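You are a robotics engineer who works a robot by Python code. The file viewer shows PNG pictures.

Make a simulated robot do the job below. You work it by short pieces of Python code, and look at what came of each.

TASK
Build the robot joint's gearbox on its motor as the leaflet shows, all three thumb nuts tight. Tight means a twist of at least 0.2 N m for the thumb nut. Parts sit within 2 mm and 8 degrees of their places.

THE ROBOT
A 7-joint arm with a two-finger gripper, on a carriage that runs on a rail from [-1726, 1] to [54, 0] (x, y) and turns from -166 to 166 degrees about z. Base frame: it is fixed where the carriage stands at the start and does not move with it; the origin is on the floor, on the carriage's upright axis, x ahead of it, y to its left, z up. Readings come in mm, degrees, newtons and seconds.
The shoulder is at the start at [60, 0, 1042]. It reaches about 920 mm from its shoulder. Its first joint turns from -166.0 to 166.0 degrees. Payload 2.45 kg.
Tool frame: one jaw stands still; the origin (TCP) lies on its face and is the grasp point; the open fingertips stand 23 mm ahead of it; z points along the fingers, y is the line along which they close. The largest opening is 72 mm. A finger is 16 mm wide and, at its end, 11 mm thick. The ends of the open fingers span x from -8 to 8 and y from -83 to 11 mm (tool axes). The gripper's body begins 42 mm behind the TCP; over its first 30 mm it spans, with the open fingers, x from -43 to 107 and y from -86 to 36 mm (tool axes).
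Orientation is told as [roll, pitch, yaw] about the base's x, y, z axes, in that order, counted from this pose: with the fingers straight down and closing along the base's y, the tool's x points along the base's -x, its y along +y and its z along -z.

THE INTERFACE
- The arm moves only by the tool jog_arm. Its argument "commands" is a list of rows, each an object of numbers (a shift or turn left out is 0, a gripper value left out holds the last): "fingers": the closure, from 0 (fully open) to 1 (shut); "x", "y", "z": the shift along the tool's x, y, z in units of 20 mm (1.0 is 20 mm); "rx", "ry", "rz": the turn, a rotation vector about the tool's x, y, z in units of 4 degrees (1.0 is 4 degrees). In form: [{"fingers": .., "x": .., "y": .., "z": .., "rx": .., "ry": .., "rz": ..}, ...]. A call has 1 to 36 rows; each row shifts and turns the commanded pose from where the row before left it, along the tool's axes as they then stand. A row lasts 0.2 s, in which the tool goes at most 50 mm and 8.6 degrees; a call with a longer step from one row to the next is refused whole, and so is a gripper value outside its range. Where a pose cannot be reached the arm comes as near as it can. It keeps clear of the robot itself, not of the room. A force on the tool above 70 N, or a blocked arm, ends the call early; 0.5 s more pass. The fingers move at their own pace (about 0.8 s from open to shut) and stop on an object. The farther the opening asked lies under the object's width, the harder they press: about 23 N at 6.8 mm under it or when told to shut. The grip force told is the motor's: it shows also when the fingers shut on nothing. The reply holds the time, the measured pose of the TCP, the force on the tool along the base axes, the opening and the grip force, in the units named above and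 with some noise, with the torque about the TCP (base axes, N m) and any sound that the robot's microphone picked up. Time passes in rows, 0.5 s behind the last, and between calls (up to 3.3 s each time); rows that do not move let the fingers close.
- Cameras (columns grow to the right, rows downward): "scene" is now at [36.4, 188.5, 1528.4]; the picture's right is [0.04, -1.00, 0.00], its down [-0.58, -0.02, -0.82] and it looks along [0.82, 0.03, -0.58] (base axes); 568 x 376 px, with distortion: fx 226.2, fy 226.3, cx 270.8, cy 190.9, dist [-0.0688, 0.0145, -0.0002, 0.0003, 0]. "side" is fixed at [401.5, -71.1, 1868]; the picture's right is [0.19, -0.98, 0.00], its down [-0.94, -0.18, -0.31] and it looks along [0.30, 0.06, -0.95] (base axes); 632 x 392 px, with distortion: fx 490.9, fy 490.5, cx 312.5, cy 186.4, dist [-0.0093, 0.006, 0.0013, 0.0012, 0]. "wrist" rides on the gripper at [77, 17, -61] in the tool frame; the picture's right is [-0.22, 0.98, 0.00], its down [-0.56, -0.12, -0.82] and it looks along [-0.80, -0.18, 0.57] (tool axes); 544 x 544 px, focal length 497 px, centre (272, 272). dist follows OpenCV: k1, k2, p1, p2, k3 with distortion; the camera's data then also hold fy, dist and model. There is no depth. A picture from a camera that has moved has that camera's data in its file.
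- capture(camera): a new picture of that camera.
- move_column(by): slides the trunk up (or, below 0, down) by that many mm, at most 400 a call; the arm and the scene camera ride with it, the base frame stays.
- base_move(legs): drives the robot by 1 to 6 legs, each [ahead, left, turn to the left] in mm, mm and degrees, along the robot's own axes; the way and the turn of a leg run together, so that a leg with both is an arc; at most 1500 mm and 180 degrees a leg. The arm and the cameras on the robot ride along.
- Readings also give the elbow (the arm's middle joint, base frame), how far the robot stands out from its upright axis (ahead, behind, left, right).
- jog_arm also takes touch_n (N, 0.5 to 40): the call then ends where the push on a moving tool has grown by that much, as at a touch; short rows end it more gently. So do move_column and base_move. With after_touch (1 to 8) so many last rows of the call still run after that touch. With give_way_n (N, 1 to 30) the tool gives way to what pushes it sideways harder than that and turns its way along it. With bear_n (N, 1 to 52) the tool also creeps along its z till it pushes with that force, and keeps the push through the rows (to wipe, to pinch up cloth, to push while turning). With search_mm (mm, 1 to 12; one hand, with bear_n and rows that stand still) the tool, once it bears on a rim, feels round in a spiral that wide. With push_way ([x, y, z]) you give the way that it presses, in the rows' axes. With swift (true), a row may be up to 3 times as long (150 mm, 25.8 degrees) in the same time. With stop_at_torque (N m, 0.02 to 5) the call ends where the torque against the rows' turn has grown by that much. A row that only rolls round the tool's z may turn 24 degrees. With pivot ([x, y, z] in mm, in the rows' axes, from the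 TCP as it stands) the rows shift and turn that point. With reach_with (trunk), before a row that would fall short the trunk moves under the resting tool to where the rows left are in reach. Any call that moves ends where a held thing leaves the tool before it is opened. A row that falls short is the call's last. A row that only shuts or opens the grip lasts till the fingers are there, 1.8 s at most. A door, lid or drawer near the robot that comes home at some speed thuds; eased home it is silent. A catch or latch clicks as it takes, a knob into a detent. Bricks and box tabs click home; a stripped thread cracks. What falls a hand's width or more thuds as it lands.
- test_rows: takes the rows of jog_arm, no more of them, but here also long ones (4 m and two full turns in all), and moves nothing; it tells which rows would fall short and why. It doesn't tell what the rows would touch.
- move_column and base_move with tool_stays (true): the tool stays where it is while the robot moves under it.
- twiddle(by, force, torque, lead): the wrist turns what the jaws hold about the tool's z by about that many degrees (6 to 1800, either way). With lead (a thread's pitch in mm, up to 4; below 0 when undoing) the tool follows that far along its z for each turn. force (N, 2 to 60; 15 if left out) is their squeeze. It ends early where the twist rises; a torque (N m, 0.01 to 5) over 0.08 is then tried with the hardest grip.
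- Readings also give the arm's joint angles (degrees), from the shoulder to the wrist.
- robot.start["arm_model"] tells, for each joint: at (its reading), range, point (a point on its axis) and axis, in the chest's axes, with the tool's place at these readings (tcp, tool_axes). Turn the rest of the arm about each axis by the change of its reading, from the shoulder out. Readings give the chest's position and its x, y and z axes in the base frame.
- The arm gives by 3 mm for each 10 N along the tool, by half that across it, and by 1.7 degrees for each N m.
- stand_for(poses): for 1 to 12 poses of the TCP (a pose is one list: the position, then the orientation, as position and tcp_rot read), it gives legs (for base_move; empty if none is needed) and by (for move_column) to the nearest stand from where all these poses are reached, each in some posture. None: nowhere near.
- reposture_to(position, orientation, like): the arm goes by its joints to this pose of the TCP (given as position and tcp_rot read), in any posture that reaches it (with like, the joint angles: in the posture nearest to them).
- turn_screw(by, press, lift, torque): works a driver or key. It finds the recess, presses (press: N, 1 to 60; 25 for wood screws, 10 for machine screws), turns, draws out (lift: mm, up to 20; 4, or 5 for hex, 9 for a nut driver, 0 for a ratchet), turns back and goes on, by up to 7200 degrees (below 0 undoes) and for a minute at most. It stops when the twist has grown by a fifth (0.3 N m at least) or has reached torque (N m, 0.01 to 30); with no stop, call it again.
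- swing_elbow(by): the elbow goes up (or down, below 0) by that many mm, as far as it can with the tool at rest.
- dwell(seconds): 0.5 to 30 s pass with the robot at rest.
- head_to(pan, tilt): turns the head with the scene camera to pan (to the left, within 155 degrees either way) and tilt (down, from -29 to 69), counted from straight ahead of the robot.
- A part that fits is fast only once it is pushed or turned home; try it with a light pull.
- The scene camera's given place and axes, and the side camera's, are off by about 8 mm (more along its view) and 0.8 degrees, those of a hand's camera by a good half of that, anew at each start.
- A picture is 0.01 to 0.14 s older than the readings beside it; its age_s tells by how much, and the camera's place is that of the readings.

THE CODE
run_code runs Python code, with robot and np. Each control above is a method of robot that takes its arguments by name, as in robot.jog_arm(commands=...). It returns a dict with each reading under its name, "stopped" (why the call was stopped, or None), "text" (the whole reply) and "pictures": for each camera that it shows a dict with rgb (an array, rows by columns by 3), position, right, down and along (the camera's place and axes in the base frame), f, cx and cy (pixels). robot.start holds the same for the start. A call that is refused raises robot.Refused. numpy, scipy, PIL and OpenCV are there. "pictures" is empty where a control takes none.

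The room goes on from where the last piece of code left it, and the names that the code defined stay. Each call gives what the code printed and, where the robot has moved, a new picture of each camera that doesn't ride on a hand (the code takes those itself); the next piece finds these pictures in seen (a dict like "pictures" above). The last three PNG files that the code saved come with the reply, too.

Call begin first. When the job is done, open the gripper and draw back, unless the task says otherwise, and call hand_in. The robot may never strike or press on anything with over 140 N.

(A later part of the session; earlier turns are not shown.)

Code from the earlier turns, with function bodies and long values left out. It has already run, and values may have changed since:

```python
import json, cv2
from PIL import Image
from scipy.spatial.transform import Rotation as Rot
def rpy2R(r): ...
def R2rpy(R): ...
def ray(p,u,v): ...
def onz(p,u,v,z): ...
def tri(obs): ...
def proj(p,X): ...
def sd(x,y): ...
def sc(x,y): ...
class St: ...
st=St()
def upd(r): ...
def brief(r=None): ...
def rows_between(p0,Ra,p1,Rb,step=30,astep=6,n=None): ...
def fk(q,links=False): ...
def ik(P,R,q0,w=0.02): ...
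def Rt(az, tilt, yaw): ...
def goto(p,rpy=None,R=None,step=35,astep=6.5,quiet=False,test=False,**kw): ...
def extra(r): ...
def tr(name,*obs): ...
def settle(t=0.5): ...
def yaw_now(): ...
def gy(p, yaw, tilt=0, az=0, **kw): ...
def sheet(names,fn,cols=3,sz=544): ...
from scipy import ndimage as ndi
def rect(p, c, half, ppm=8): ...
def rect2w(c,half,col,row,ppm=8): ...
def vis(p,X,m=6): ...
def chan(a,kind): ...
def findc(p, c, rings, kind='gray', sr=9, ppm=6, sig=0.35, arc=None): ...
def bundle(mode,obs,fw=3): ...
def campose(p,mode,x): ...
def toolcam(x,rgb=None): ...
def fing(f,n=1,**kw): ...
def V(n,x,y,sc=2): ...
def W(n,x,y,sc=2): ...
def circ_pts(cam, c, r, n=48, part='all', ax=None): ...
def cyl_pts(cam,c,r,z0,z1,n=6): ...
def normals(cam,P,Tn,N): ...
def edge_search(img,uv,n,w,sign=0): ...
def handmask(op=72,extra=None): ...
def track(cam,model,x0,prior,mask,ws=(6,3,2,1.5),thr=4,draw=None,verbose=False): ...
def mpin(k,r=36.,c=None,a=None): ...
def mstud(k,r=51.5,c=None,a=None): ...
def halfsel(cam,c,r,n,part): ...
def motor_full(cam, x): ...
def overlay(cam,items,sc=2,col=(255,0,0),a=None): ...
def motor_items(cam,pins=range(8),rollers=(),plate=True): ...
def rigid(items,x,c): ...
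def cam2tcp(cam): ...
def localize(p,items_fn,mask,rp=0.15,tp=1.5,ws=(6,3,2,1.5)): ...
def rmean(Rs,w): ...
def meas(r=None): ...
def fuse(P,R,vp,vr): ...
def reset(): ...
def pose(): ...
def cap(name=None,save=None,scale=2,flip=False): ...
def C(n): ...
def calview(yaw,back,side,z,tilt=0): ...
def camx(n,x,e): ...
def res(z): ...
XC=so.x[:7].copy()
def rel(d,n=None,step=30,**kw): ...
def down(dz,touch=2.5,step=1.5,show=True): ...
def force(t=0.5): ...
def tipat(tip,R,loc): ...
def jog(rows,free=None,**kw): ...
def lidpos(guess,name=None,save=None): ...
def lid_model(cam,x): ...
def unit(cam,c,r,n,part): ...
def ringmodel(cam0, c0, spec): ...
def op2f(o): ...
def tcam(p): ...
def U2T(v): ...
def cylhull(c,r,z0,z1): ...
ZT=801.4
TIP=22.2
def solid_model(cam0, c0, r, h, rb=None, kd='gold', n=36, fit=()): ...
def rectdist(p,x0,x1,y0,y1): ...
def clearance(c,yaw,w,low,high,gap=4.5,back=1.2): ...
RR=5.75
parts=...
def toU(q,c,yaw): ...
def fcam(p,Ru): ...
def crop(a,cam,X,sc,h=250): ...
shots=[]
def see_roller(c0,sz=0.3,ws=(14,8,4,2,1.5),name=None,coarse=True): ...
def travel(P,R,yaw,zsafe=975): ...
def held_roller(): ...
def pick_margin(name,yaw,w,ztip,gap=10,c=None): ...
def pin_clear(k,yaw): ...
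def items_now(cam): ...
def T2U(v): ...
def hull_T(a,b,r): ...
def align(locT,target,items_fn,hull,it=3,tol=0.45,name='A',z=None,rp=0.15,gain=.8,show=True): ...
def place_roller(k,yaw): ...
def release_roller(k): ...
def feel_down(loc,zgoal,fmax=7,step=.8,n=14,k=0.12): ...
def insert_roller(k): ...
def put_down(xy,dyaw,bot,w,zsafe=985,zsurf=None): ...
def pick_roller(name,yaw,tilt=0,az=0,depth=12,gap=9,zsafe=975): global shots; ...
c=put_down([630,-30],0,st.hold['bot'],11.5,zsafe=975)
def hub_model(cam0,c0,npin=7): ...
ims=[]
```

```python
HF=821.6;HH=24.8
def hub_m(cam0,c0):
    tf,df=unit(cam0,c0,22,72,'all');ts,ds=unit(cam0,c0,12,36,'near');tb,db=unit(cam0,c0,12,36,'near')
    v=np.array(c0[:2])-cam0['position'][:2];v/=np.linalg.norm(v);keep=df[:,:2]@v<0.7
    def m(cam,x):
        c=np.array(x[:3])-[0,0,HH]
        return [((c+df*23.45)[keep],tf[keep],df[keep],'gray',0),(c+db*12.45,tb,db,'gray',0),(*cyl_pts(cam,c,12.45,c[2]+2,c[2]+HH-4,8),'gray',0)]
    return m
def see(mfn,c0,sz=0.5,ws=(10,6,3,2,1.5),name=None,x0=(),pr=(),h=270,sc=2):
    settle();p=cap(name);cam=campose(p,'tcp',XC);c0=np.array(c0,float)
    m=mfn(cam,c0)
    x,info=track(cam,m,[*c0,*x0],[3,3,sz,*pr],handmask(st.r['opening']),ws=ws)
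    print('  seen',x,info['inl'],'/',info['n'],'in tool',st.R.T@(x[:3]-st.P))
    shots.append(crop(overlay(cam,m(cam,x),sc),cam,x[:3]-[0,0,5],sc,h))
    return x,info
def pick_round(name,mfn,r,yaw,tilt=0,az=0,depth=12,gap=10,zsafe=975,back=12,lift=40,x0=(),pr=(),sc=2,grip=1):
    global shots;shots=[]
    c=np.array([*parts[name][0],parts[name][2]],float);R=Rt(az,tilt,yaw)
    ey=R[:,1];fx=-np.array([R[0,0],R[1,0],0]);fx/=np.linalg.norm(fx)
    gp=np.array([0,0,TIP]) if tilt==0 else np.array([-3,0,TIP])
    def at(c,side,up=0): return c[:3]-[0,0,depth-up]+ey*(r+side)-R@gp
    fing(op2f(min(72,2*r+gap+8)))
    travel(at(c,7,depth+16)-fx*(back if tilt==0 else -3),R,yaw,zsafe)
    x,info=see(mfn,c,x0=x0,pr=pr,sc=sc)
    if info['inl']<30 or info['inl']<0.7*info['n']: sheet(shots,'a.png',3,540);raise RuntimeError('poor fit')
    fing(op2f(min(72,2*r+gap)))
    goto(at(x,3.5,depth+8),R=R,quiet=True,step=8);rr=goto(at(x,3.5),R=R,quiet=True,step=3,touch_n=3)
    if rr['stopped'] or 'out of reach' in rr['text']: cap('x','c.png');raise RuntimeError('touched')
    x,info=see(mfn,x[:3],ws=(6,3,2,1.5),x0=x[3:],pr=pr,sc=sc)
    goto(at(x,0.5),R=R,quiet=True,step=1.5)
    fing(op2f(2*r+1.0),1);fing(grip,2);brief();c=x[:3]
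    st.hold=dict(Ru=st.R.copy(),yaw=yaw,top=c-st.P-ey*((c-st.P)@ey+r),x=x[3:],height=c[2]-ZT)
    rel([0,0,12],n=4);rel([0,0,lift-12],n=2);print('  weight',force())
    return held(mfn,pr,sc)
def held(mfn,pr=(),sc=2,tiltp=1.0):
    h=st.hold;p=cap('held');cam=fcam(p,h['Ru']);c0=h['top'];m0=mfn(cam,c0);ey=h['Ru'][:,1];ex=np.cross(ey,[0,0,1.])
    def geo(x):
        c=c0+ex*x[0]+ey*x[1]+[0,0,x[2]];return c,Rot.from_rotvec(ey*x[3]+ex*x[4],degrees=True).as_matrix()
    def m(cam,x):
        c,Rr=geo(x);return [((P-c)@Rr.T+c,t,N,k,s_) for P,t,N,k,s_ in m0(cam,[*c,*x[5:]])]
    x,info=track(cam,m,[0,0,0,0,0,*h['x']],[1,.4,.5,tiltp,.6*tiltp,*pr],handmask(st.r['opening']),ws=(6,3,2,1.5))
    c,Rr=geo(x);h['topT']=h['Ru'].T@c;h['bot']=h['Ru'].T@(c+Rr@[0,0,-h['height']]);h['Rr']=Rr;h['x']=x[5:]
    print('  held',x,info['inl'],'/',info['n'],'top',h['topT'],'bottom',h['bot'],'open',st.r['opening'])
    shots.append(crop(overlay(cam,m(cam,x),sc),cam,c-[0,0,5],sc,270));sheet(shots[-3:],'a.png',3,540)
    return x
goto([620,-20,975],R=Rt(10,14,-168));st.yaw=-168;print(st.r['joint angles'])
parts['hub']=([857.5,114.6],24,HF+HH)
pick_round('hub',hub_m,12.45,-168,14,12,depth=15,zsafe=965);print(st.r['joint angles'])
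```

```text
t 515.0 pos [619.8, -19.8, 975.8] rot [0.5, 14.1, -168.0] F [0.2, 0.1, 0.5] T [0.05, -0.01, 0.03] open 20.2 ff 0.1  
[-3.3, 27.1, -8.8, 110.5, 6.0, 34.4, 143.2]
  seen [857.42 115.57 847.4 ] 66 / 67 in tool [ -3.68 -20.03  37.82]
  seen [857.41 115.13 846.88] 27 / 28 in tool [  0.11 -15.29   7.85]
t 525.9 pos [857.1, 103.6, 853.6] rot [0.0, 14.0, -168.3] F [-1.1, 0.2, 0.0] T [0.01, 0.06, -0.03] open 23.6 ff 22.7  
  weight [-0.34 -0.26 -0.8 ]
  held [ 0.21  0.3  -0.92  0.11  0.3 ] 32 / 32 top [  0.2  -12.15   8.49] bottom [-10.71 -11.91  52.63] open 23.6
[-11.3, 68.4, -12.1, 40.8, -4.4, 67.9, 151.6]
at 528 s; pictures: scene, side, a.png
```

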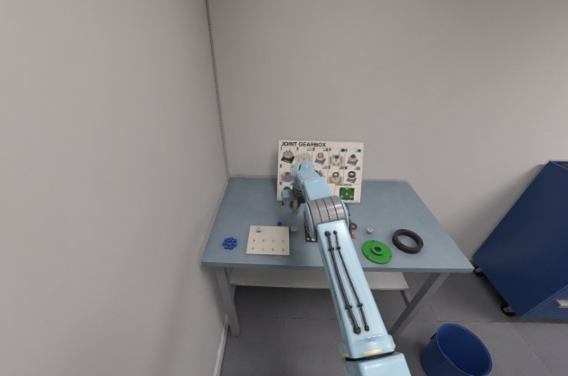

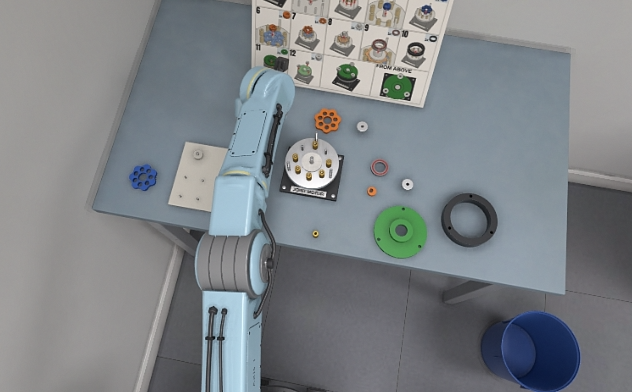

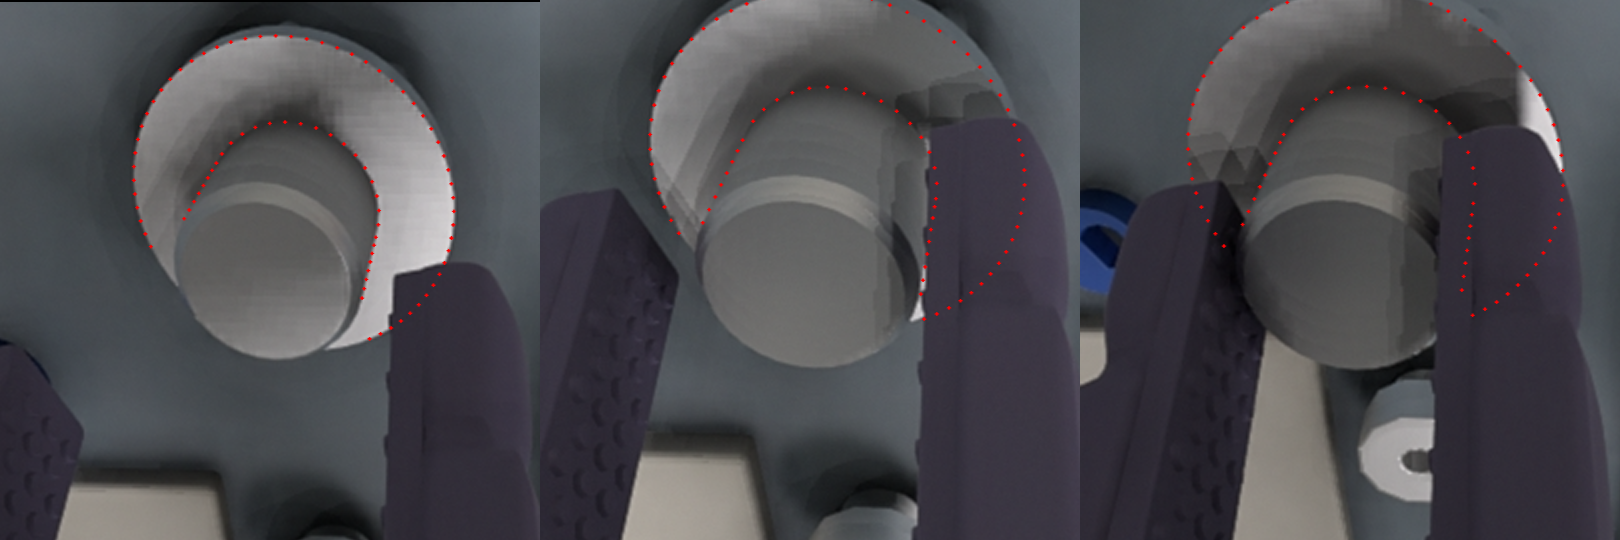

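```python
c=put_down([640,95],0,st.hold['bot'],25,zsafe=995)
parts['hub']=(c[:2],24,HF+HH)
print([(y,int(pick_margin('r2',y,11.5,810))) for y in range(-90,61,15)])
pick_roller('r2',-15);parts.pop('r2')
print(pin_clear(1,-45))
ok=place_roller(1,-45);print(ok)
if ok: release_roller(1)
else: cap('x','c.png')
```

```text
down at [640.57  95.34 801.65] [-0.04 -0.31 -0.04] True
[(-90, 35), (-75, 39), (-60, 29), (-45, 22), (-30, 19), (-15, 27), (0, 37), (15, 41), (30, 34), (45, 14), (60, 2)]
  roller [629.99 -28.08 822.  ] 66 / 72 in tool [-12.03 -11.13  38.18]
  roller [629.69 -28.02 822.21] 65 / 72 in tool [ 0.35 -9.43  9.58]
t 556.3 pos [631.0, -23.0, 832.2] rot [0.1, 0.4, -15.2] F [-0.1, -0.1, -0.9] T [-0.01, 0.0, 0.0] open 10.4 ff 23.1  
  held [ 0.5   0.43  0.44 -0.97 -0.04] 55 / 61 bottom in tool [-0.43 -5.33 30.52] open 10.4
8.749996961452318
  held at [794.96  28.97 928.77] err [-0.24  1.3 ] rpy [ -0.49  -0.33 -45.05] corr [-0.12  0.88  1.58] inl 58 / 63
  held at [794.97  30.42 928.67] err [-0.25 -0.15] rpy [ -0.56  -0.24 -45.06] corr [-0.24 -0.4   0.75] inl 52 / 57
  held at [794.88  30.62 902.34] err [-0.16 -0.35] rpy [  0.01  -0.13 -45.18] corr [-0.36 -0.07  0.32] inl 31 / 36
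  z 893.1486869621839 [0.2, -0.2, 0.2] False
  z 879.2167595799751 [0.1, 0.0, 0.1] False
  z 876.9691134258929 [ 0.33 -0.25  0.26] True
True
t 577.3 pos [798.2, 35.3, 956.1] rot [0.7, 0.1, -45.2] F [0.5, -1.1, -0.4] T [0.0, 0.01, -0.01] open 15.2 ff 0.0
at 577 s; pictures: scene, side, a.png, b.png, c.png
```

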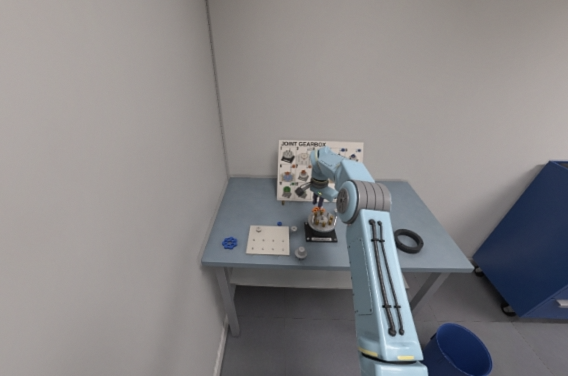

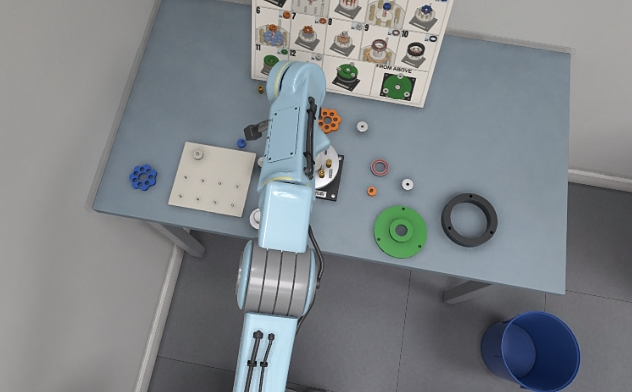

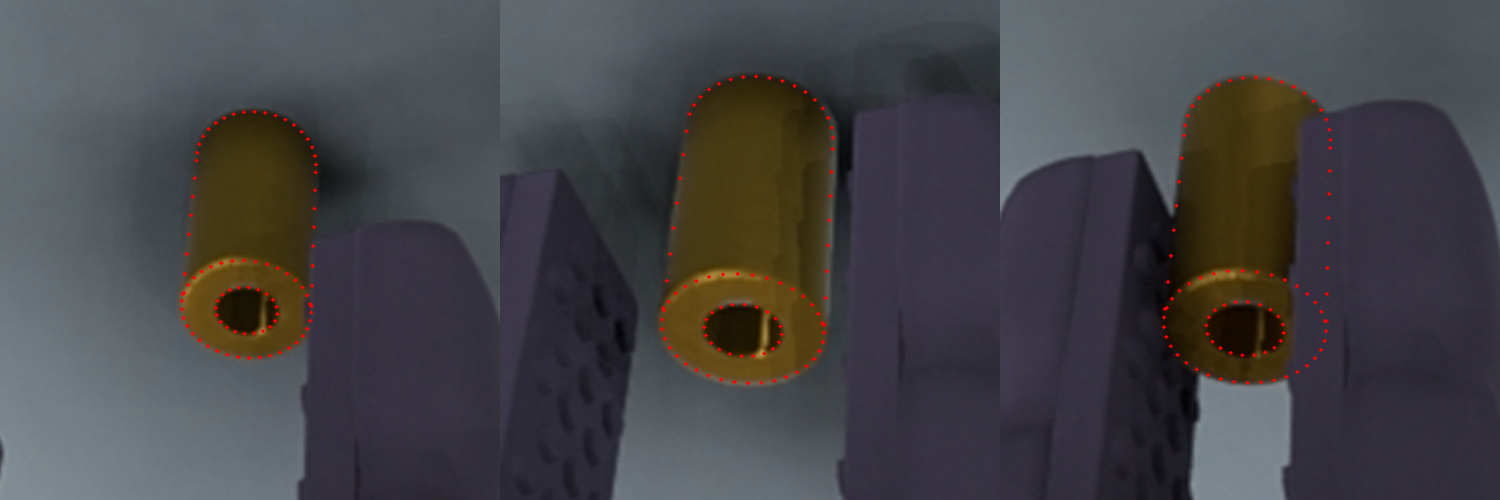

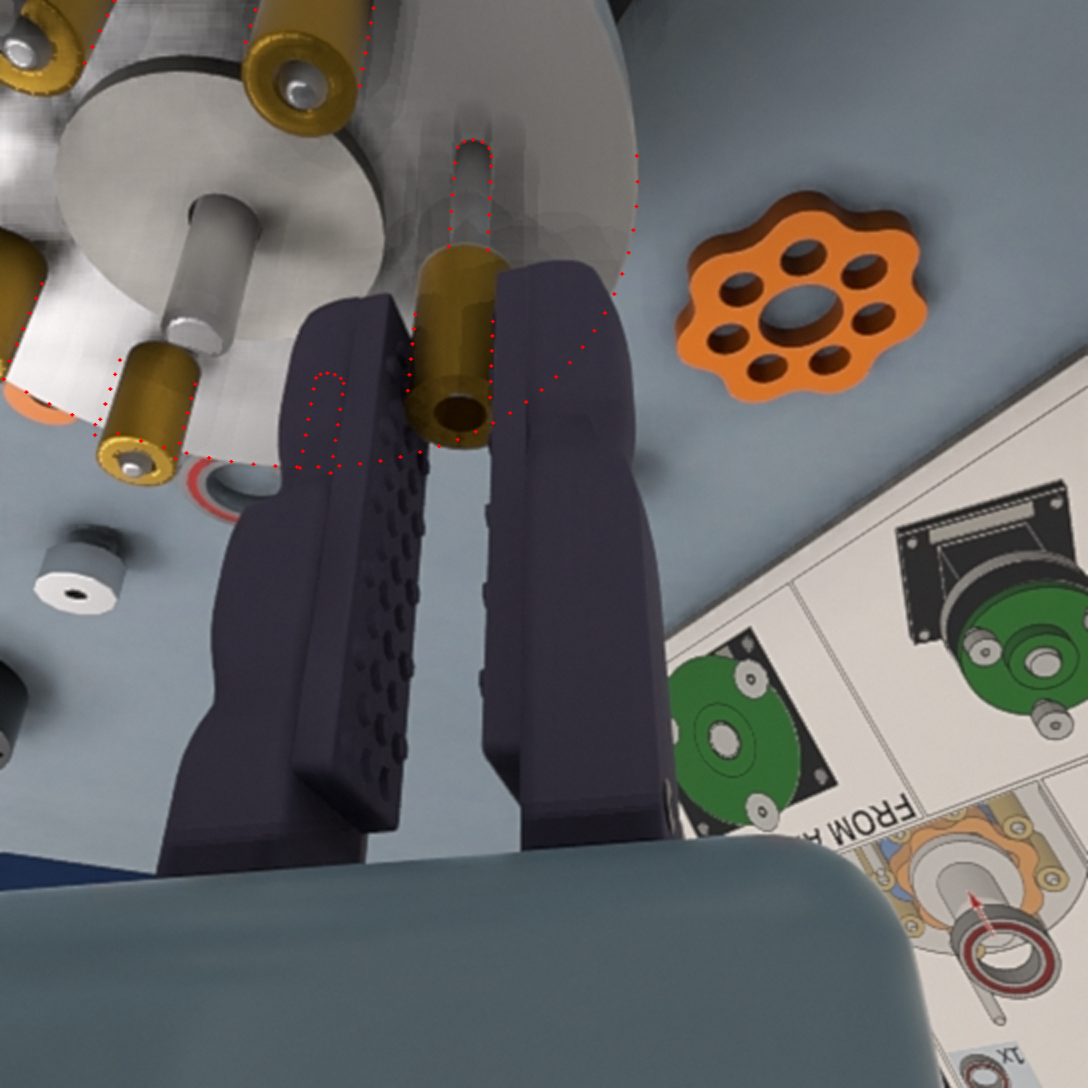

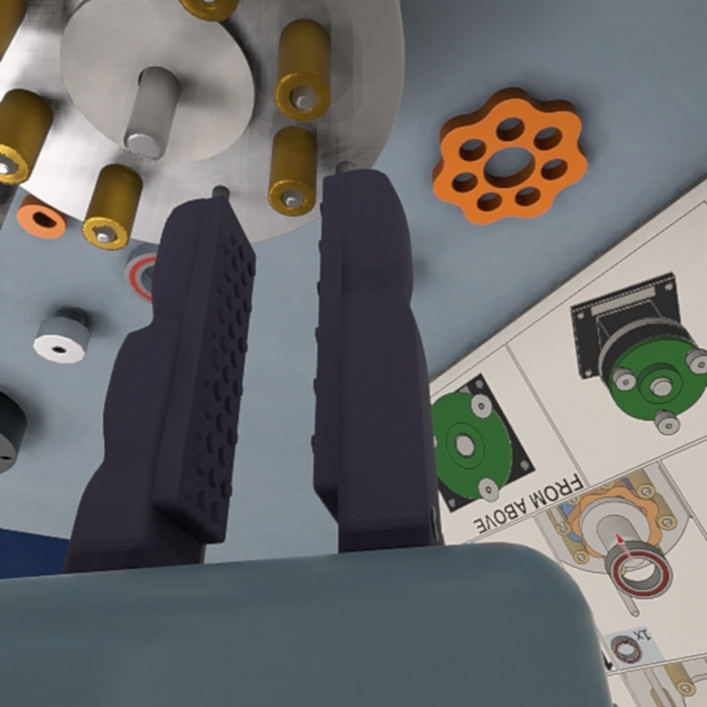

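```python
travel([780,150,985],Rt(11,30,-169),-169,zsafe=985)
goto([900,156,930],R=Rt(11,46,-169),step=20,astep=3);print(st.r['joint angles'],st.r['elbow'])
parts['r1']=([957.5,165.0],6,822.2)
pick_roller('r1',-169,46,11,depth=8,zsafe=900)
print(st.r['joint angles'])
```

```text
t 585.1 pos [899.2, 155.9, 931.2] rot [0.1, 46.0, -168.7] F [-0.2, 0.1, -0.2] T [-0.01, 0.02, -0.02] open 15.2 ff 0.2  
[-16.5, 61.2, -11.9, 59.2, 24.9, 18.0, 154.0] [474.6, 96.9, 1183.1]
  roller [954.94 165.55 822.24] 51 / 58 in tool [ -9.97 -14.17  31.18]
  roller [955.05 165.12 822.3 ] 47 / 51 in tool [ 5.84 -8.71 13.49]
t 593.1 pos [943.0, 156.5, 827.4] rot [0.1, 46.0, -168.7] F [0.3, -0.2, -0.2] T [0.0, -0.03, -0.02] open 10.9 ff 23.0  
  held [ 0.35  0.16  0.13 -0.34 -0.22] 42 / 46 bottom in tool [-9.34 -5.64 27.62] open 10.9
[-15.4, 76.0, -17.2, 37.8, 24.5, 26.3, 156.1]
at 595 s; pictures: scene, side, a.png
```

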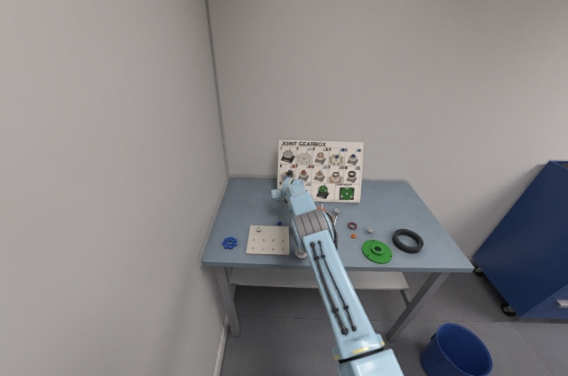

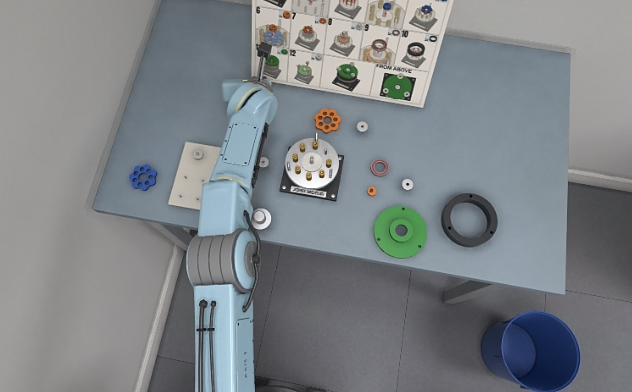

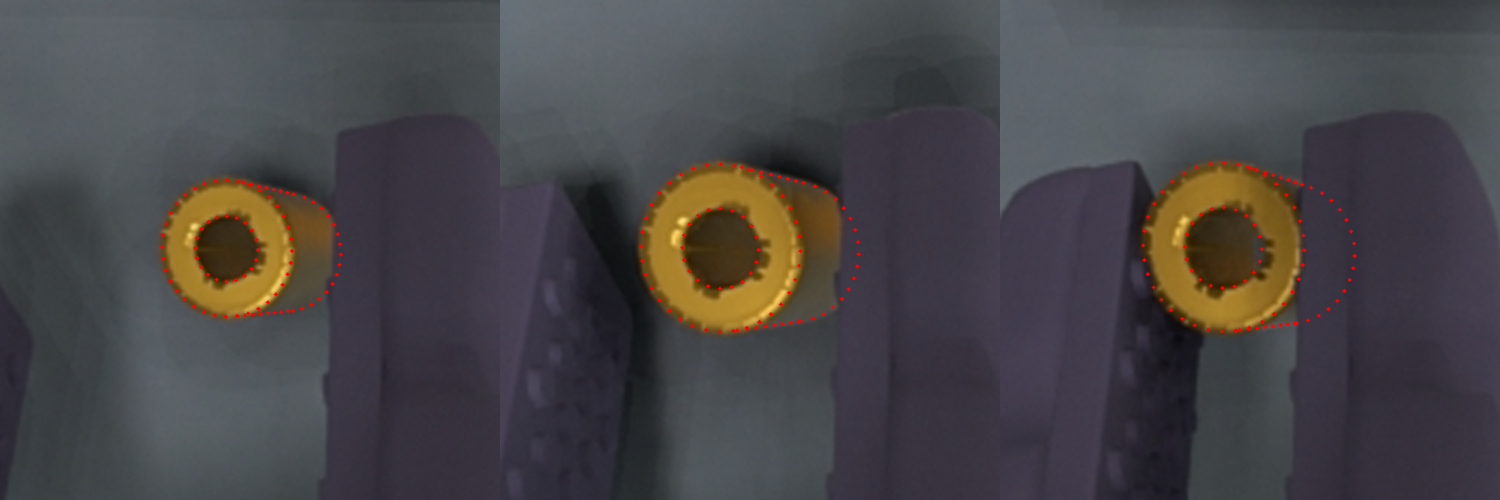

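```python
goto([900,152,930],step=20,quiet=True);goto([820,145,990],step=20,quiet=True)
c=put_down([635,-30],25,st.hold['bot'],11.5,zsafe=990)
parts['r1']=(c[:2],6,822.2);print(st.r['joint angles'],st.r['elbow'])
goto([620,-30,960],R=Rt(30,10,-140),step=20,astep=4);st.yaw=-140;print(st.r['joint angles'],st.r['elbow'])
```

```text
down at [633.92 -29.83 802.  ] [-0.21 -0.14  0.09] True
[54.0, 55.9, 51.4, 121.3, 3.2, -9.5, 117.3] [340.1, -263.8, 1226.8]
t 612.4 pos [621.0, -30.9, 958.1] rot [1.5, 9.9, -140.0] F [0.3, 0.3, 0.2] T [0.02, 0.0, 0.0] open 20.0 ff 0.1  
[13.9, 30.8, 11.3, 107.2, -10.3, 40.0, 125.3] [347.7, -49.3, 1349.1]
at 612 s; pictures: scene, side, c.png
```

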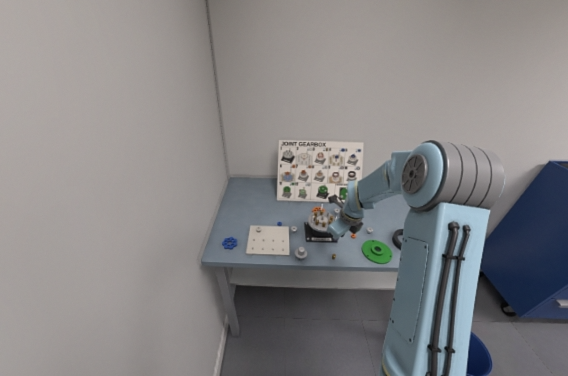

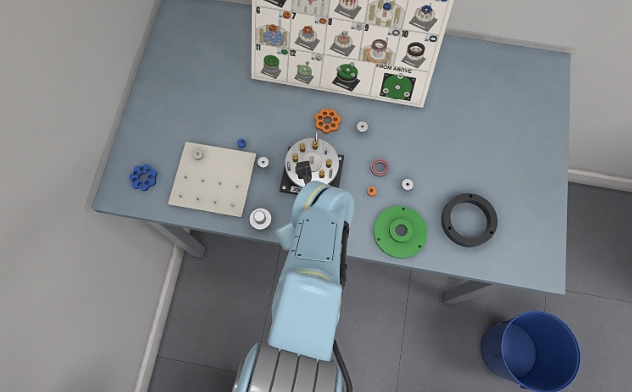

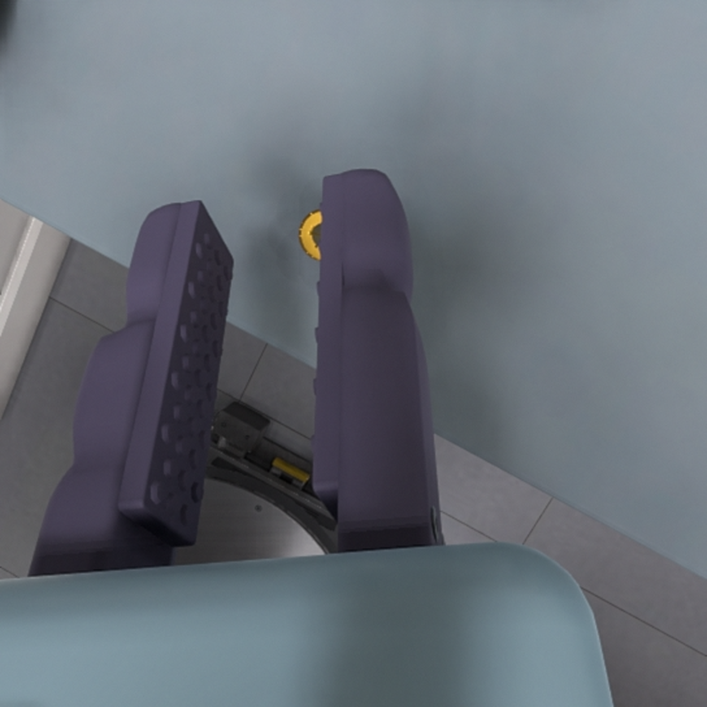

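```python
pick_roller('r1',0);parts.pop('r1')
print(pin_clear(7,45))
ok=place_roller(7,45);print(ok)
if ok: release_roller(7)
else: cap('x','c.png')
```

```text
roller [634.49 -29.96 822.2 ] 72 / 78 in tool [-12.5  -13.03  38.26]
  roller [635.26 -30.61 821.89] 68 / 74 in tool [-0.51 -9.93 10.87]
t 626.9 pos [635.4, -25.0, 831.6] rot [0.0, 0.1, -0.2] F [0.5, 0.2, 0.3] T [-0.04, -0.03, 0.02] open 10.8 ff 23.4  
  held [ 0.12  0.12  0.7  -1.04  0.04] 48 / 59 bottom in tool [-0.32 -5.59 30.14] open 10.8
11.201509773301282
  held at [794.64 -21.16 928.3 ] err [0.06 0.53] rpy [ 0.56 -0.32 44.97] corr [0.07 0.81 1.4 ] inl 60 / 62
  held at [794.85 -20.44 903.09] err [-0.15 -0.2 ] rpy [-0.27  0.07 44.86] corr [-0.29  0.04  0.03] inl 43 / 48
  z 893.1425624268571 [0.6, 0.5, -0.2] False
  z 878.8188866952711 [0.1, 0.2, -0.5] False
  z 876.1596024814805 [-0.19 -0.12  0.07] True
True
t 647.3 pos [790.2, -15.7, 956.3] rot [-0.7, 0.3, 45.2] F [-0.7, -0.1, 0.4] T [0.0, -0.01, -0.01] open 16.0 ff 0.2
at 647 s; pictures: scene, side, a.png, b.png, c.png
```

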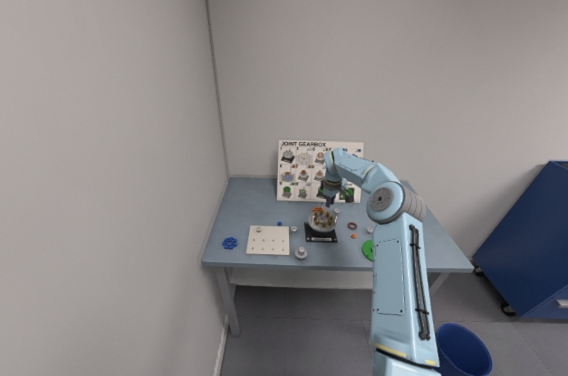

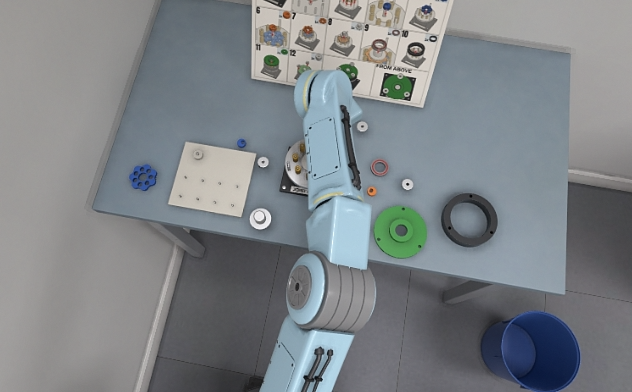

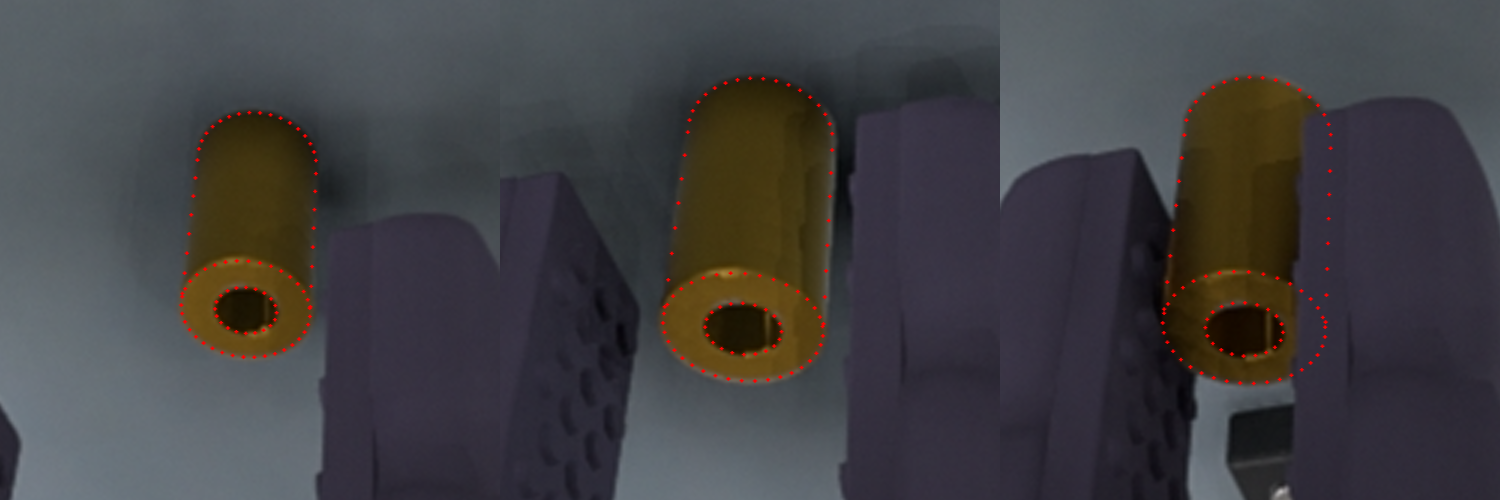

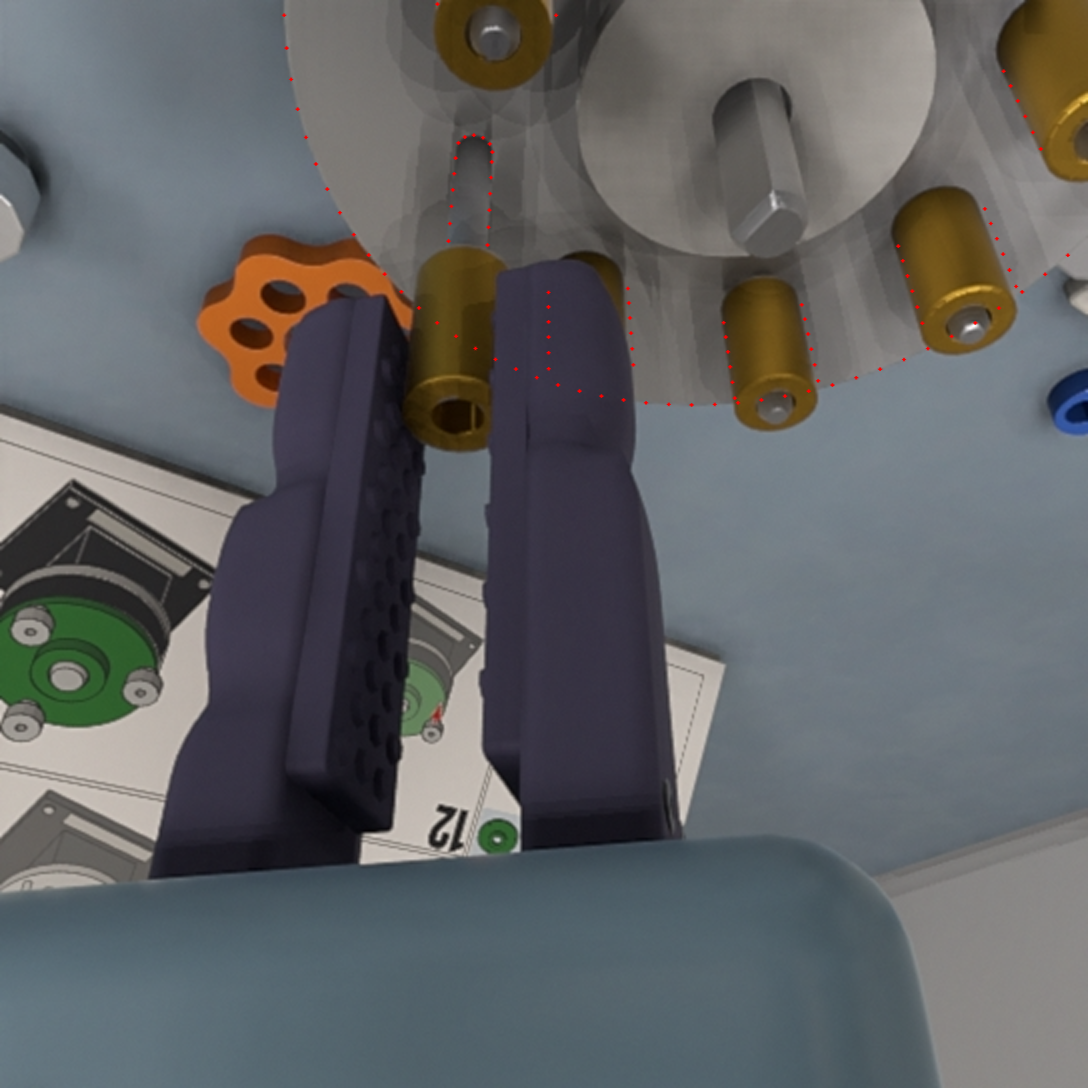

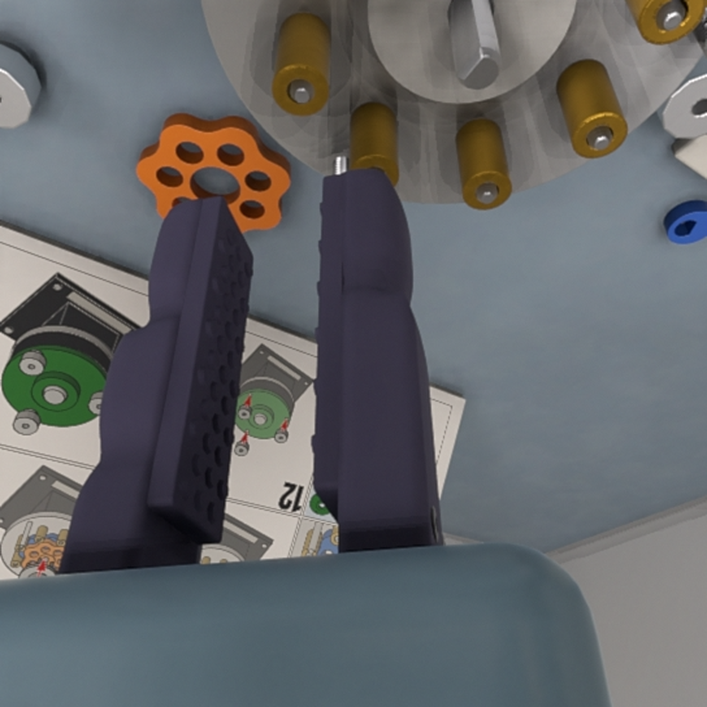

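```python
travel([560,60,1100],Rt(0,0,0),0,zsafe=1000)
gy([400,190,1250],80,quiet=True);settle()
r=robot.capture(camera='scene');p=r['pictures']['scene'];P,R=pose()
a=cv2.resize(p['rgb'],None,fx=5,fy=5,interpolation=cv2.INTER_CUBIC)
for z in (23,0,-42,-72,-100,-130,-160,-182):
    uv=proj(p,np.array([P+R@[x,0,z] for x in(-60,-50,-43,0,43,50,60)]))*5
    for q in uv: cv2.circle(a,(int(q[0]),int(q[1])),3,(255,0,0),-1)
u_,v_=(proj(p,P+R@[0,0,-90])[0]*5).astype(int)
Image.fromarray(a[max(0,v_-550):v_+550,max(0,u_-550):u_+550]).save('a.png');print(st.r['joint angles'])
```

```text
[34.8, -6.6, 61.2, 98.8, -25.8, 101.6, -85.6]
at 655 s; pictures: scene, side, a.png
```

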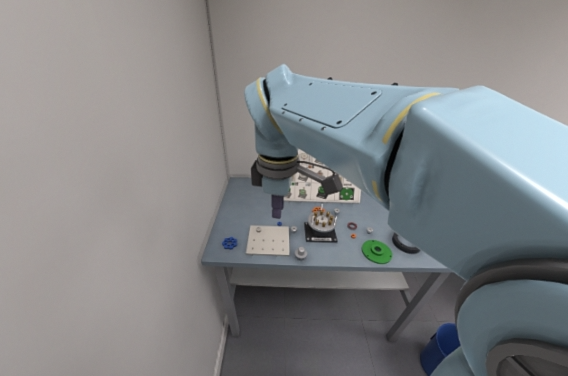

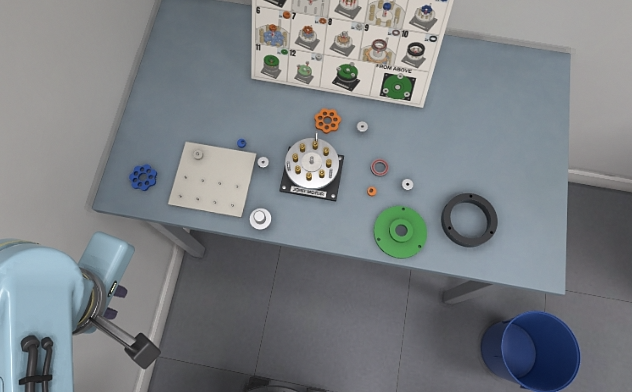

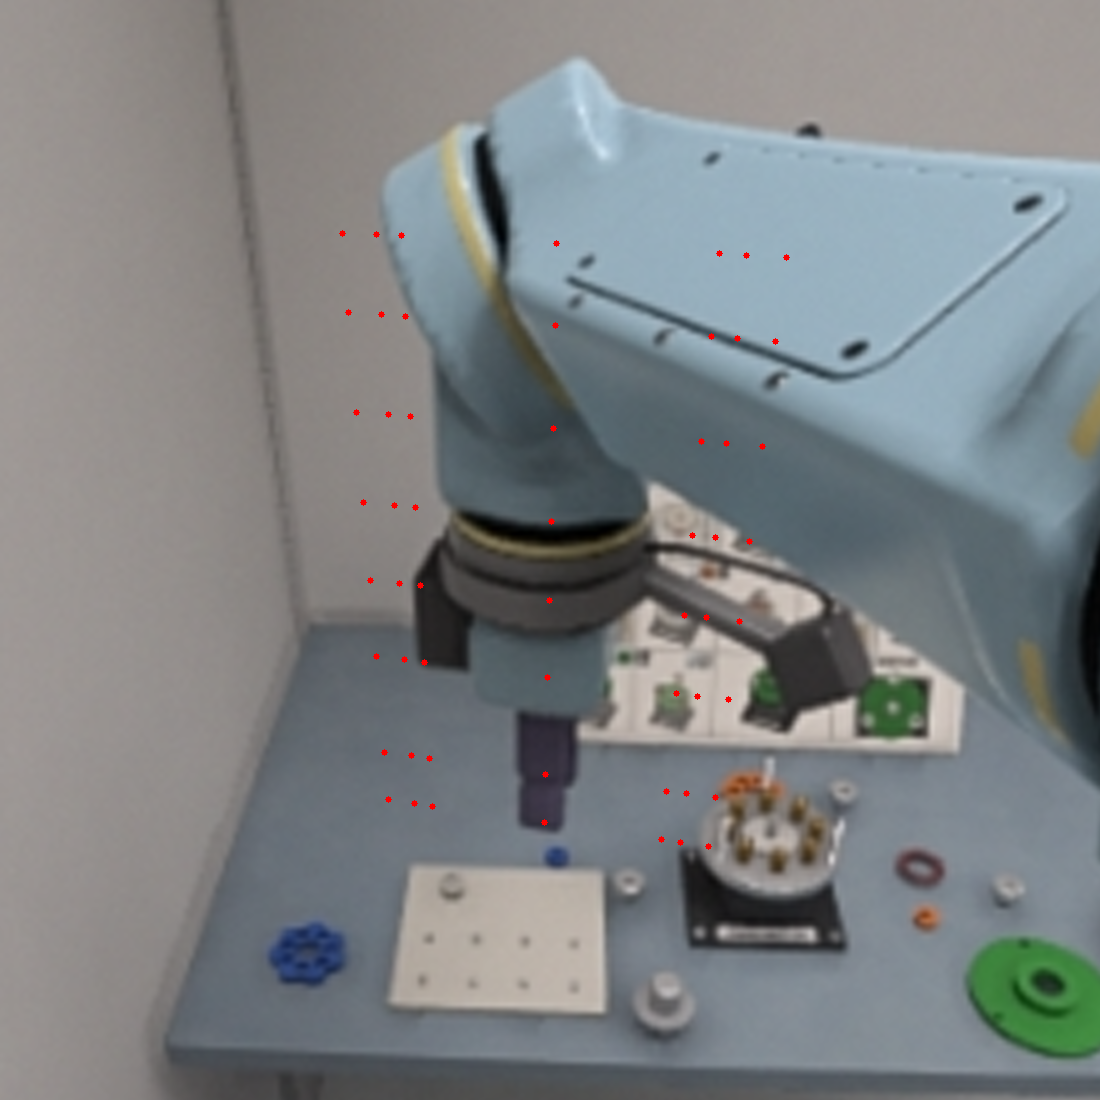

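```python
def disc_holes_model(cam0,c0,kd):
    t,d=unit(cam0,c0,10,32,'all');t2,d2=unit(cam0,c0,10,14,'all')
    def m(cam,x):
        # cx,cy,z,angle,rc,Rh,rh
        c=np.array(x[:3]);out=[(c+d*x[4],t,d,kd,1)]
        for k in range(7):
            a=np.radians(x[3]+k*360/7);out.append((c+x[5]*np.array([np.cos(a),np.sin(a),0])+d2*x[6],t2,d2,kd,1))
        return out
    return m
def coarse_angle(cam,c,kd,R=18.5):
    img=chan(cam['rgb'],kd);best=[]
    for a in np.arange(0,360/7,1.):
        P=np.array([[c[0]+R*np.cos(np.radians(a+k*360/7)),c[1]+R*np.sin(np.radians(a+k*360/7)),c[2]] for k in range(7)]);uv=proj(cam,P)
        best.append(ndi.map_coordinates(ndi.gaussian_filter(img,2.5),[uv[:,1]-.5,uv[:,0]-.5],order=1,mode='nearest').mean())
    return float(np.argmin(best))
ims=[]
for n,c0,kd in(('S5',[906.5,-6.8,809.3],'red'),('B1',[691,382.2,809.3],'blue')):
    cam=C(n);a0=coarse_angle(cam,c0,kd);m=disc_holes_model(cam,c0,kd)
    x,info=track(cam,m,[*c0,a0,10.3,18.5,5.3],[2,2,.1,5,1,1,1],handmask());print(n,x,info['n'],info['inl'])
    a=rect(cam,x[:3],40,10).copy()
    im=ndi.gaussian_filter(chan(a,kd),2);rs=np.arange(25,37,.05);prof=[]
    for th in np.arange(0,360,360/7/12):
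        t=np.radians(th+x[3]);I=ndi.map_coordinates(im,[400-rs*10*np.cos(t)-.5,400-rs*10*np.sin(t)-.5],order=1);prof.append(rs[np.argmin(np.gradient(I))])
    print(np.array(prof).reshape(7,12));ims.append(a)
sheet(ims,'a.png',2,800)
```

```text
S5 [905.59  -6.49 809.3   29.1   10.2   18.47   5.14] 130 130
[[31.6  31.35 30.75 29.75 28.25 27.2  26.95 27.05 28.2  29.75 30.8  31.4 ]
 [31.5  31.55 30.7  29.35 27.95 27.3  26.9  27.25 28.   29.65 30.9  31.55]
 [31.6  31.5  30.8  29.75 28.2  27.3  26.85 27.05 28.05 29.7  30.95 31.3 ]
 [31.65 31.7  31.3  31.45 30.2  28.8  28.05 27.55 28.7  29.65 31.   32.55]
 [33.15 32.2  32.1  30.2  28.5  27.7  28.4  29.05 30.5  31.7  32.4  31.9 ]
 [31.9  31.6  30.9  29.5  28.1  27.2  26.95 27.15 28.4  30.05 30.75 31.45]
 [31.6  31.3  30.6  29.7  28.2  27.   26.75 27.15 28.   29.6  30.75 31.3 ]]
B1 [691.62 382.48 809.3   22.09  10.42  18.43   5.4 ] 119 119
[[26.65 26.8  28.05 29.3  30.6  31.3  31.55 31.2  30.6  29.35 27.9  26.9 ]
 [26.55 26.95 27.75 29.35 30.5  31.25 31.5  31.25 30.6  29.5  28.05 27.05]
 [26.85 27.   27.85 29.4  30.55 31.3  31.6  31.55 30.7  33.4  33.15 32.4 ]
 [26.75 27.1  28.   29.55 30.75 31.4  36.25 36.4  35.9  34.55 32.9  32.  ]
 [31.85 32.45 34.1  35.05 35.45 35.3  31.85 31.6  30.8  29.45 28.2  27.  ]
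 [26.75 30.9  31.3  30.9  31.15 31.5  31.5  31.25 30.6  30.15 25.4  25.25]
 [26.35 25.8  25.   33.2  32.4  25.   26.75 31.2  30.4  29.65 27.9  26.9 ]]
at 655 s; pictures: a.png
```

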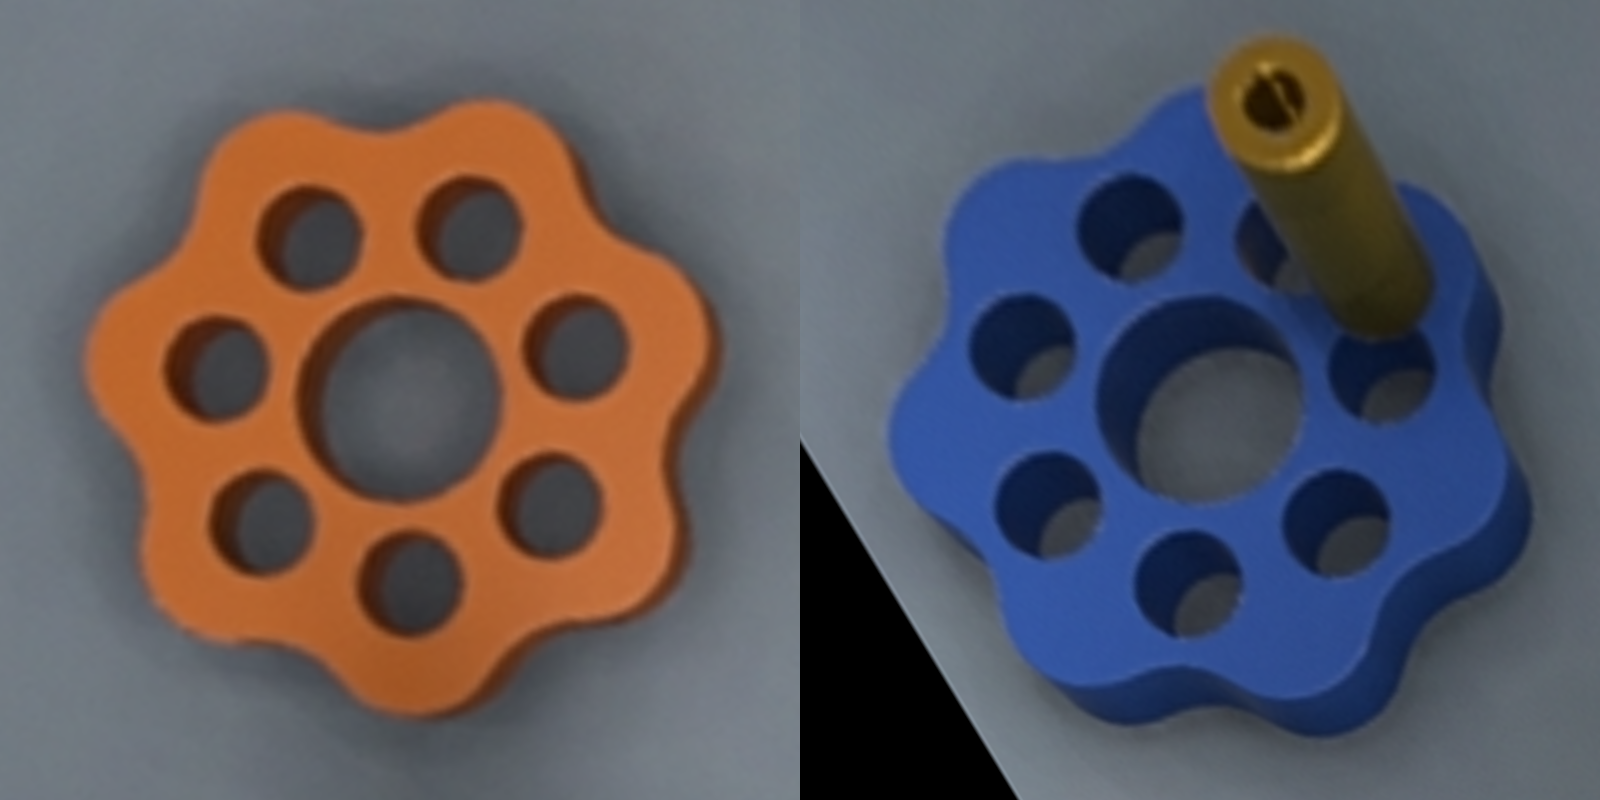

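```python
ECC=2.4;ZD=809.3
def cyc(n=84):
    t=np.linspace(0,2*np.pi,n,endpoint=False)
    P=np.stack([36*np.cos(t)-ECC*np.cos(8*t),36*np.sin(t)-ECC*np.sin(8*t),0*t],1)
    Tn=np.stack([-36*np.sin(t)+8*ECC*np.sin(8*t),36*np.cos(t)-8*ECC*np.cos(8*t),0*t],1);Tn/=np.linalg.norm(Tn,axis=1)[:,None]
    N=np.stack([Tn[:,1],-Tn[:,0],0*t],1)
    return P-6.85*N,Tn,N     # valley on +x
CY=cyc()
def disc_m(kd):
    off=0 if kd=='blue' else 180   # x[3] = direction of a hole
    def mfn(cam0,c0,a0=None):
        t,d=unit(cam0,c0,10,32,'all');t2,d2=unit(cam0,c0,10,14,'all')
        def m(cam,x):
            c=np.array(x[:3]);out=[(c+d*10.35,t,d,'rgb',0)]
            for k in range(7):
                a=np.radians(x[3]+k*360/7);out.append((c+18.47*np.array([np.cos(a),np.sin(a),0])+d2*5.3,t2,d2,'rgb',0))
            Rz=Rot.from_euler('z',x[3]+off,degrees=True).as_matrix()
            out.append((c+CY[0]@Rz.T,CY[1]@Rz.T,CY[2]@Rz.T,'gray',0))
            return out
        return m
    return mfn
def pick_disc(name,kd,a0,yaw,rfix,width,tilt=0,az=0,depth=3.5,along=0,zsafe=975,back=15,lift=40):
    global shots;shots=[];mfn=disc_m(kd)
    c=np.array([*parts[name][0],ZD],float);R=Rt(az,tilt,yaw)
    ey=R[:,1];fx=-np.array([R[0,0],R[1,0],0]);fx/=np.linalg.norm(fx)
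    gp=np.array([0,0,TIP]) if tilt==0 else np.array([-8,0,TIP])
    def at(c,side,up=0): return c[:3]-[0,0,depth-up]+ey*(rfix+side)-R@gp-fx*along
    fing(0)
    travel(at(c,3,depth+22)-fx*(back if tilt==0 else 0),R,yaw,zsafe)
    x,info=see(mfn,c,x0=[a0],pr=[3],ws=(8,4,2,1.5))
    if info['inl']<60 or info['inl']<0.7*info['n']: sheet(shots,'a.png',3,540);raise RuntimeError('poor fit')
    goto(at(x,4,depth+6),R=R,quiet=True,step=6)
    x,info=see(mfn,x[:3],x0=x[3:],pr=[2],ws=(6,3,2,1.5))
    rr=goto(at(x,4),R=R,quiet=True,step=2,touch_n=3)
    if rr['stopped'] or 'out of reach' in rr['text']: cap('x','c.png');raise RuntimeError('touched')
    x,info=see(mfn,x[:3],x0=x[3:],pr=[2],ws=(6,3,2,1.5))
    goto(at(x,0.5),R=R,quiet=True,step=1.5)
    fing(op2f(width+1.5),1);fing(1,2);brief();c=x[:3]
    st.hold=dict(Ru=st.R.copy(),yaw=yaw,top=c-st.P-ey*((c-st.P)@ey+rfix),x=x[3:],height=ZD-ZT)
    rel([0,0,10],n=4);rel([0,0,lift-10],n=3);print('  weight',force())
    return held(mfn,[2],tiltp=1.5)
gy([520,60,1120],0,quiet=True);travel([700,-40,1000],Rt(3.4,15,-170),-170,zsafe=1060)
goto([860,-40,985],R=Rt(3.4,23,-176.6),step=20);st.yaw=-176.6;print(st.r['joint angles'])
parts['odisc']=([905.6,-6.5],33,ZD)
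pick_disc('odisc','red',29.1,-176.6,31.1,62.2,23,3.4,depth=6.6,along=-0.5,zsafe=980)
print(st.r['joint angles'])
```

```text
t 667.5 pos [860.0, -39.5, 983.5] rot [0.0, 22.8, -176.5] F [-1.0, 0.3, 1.1] T [-0.01, 0.04, 0.03] open 16.0 ff 0.1  
[6.3, 56.5, 6.4, 51.2, -18.8, 58.0, 158.9]
  seen [906.08  -6.92 809.87  29.09] 193 / 194 in tool [-15.58 -33.37  42.23]
  seen [906.1   -6.42 810.17  29.03] 191 / 203 in tool [ -9.74 -35.75  27.9 ]
  seen [905.96  -6.88 809.92  29.08] 180 / 193 in tool [ -5.1  -34.76  16.41]
t 678.3 pos [905.8, -37.7, 825.5] rot [0.2, 22.9, -176.6] F [-0.5, 0.1, 0.5] T [-0.02, -0.03, 0.02] open 61.2 ff 22.7  
  weight [ 0.64 -0.27 -0.64]
  held [-0.08  0.42 -0.22  0.55 -0.2  29.06] 103 / 152 top [ -4.93 -30.69  16.39] bottom [ -7.94 -30.72  23.69] open 61.2
[4.8, 75.8, 6.5, 29.8, -20.5, 60.6, 157.7]
at 681 s; pictures: scene, side, a.png
```

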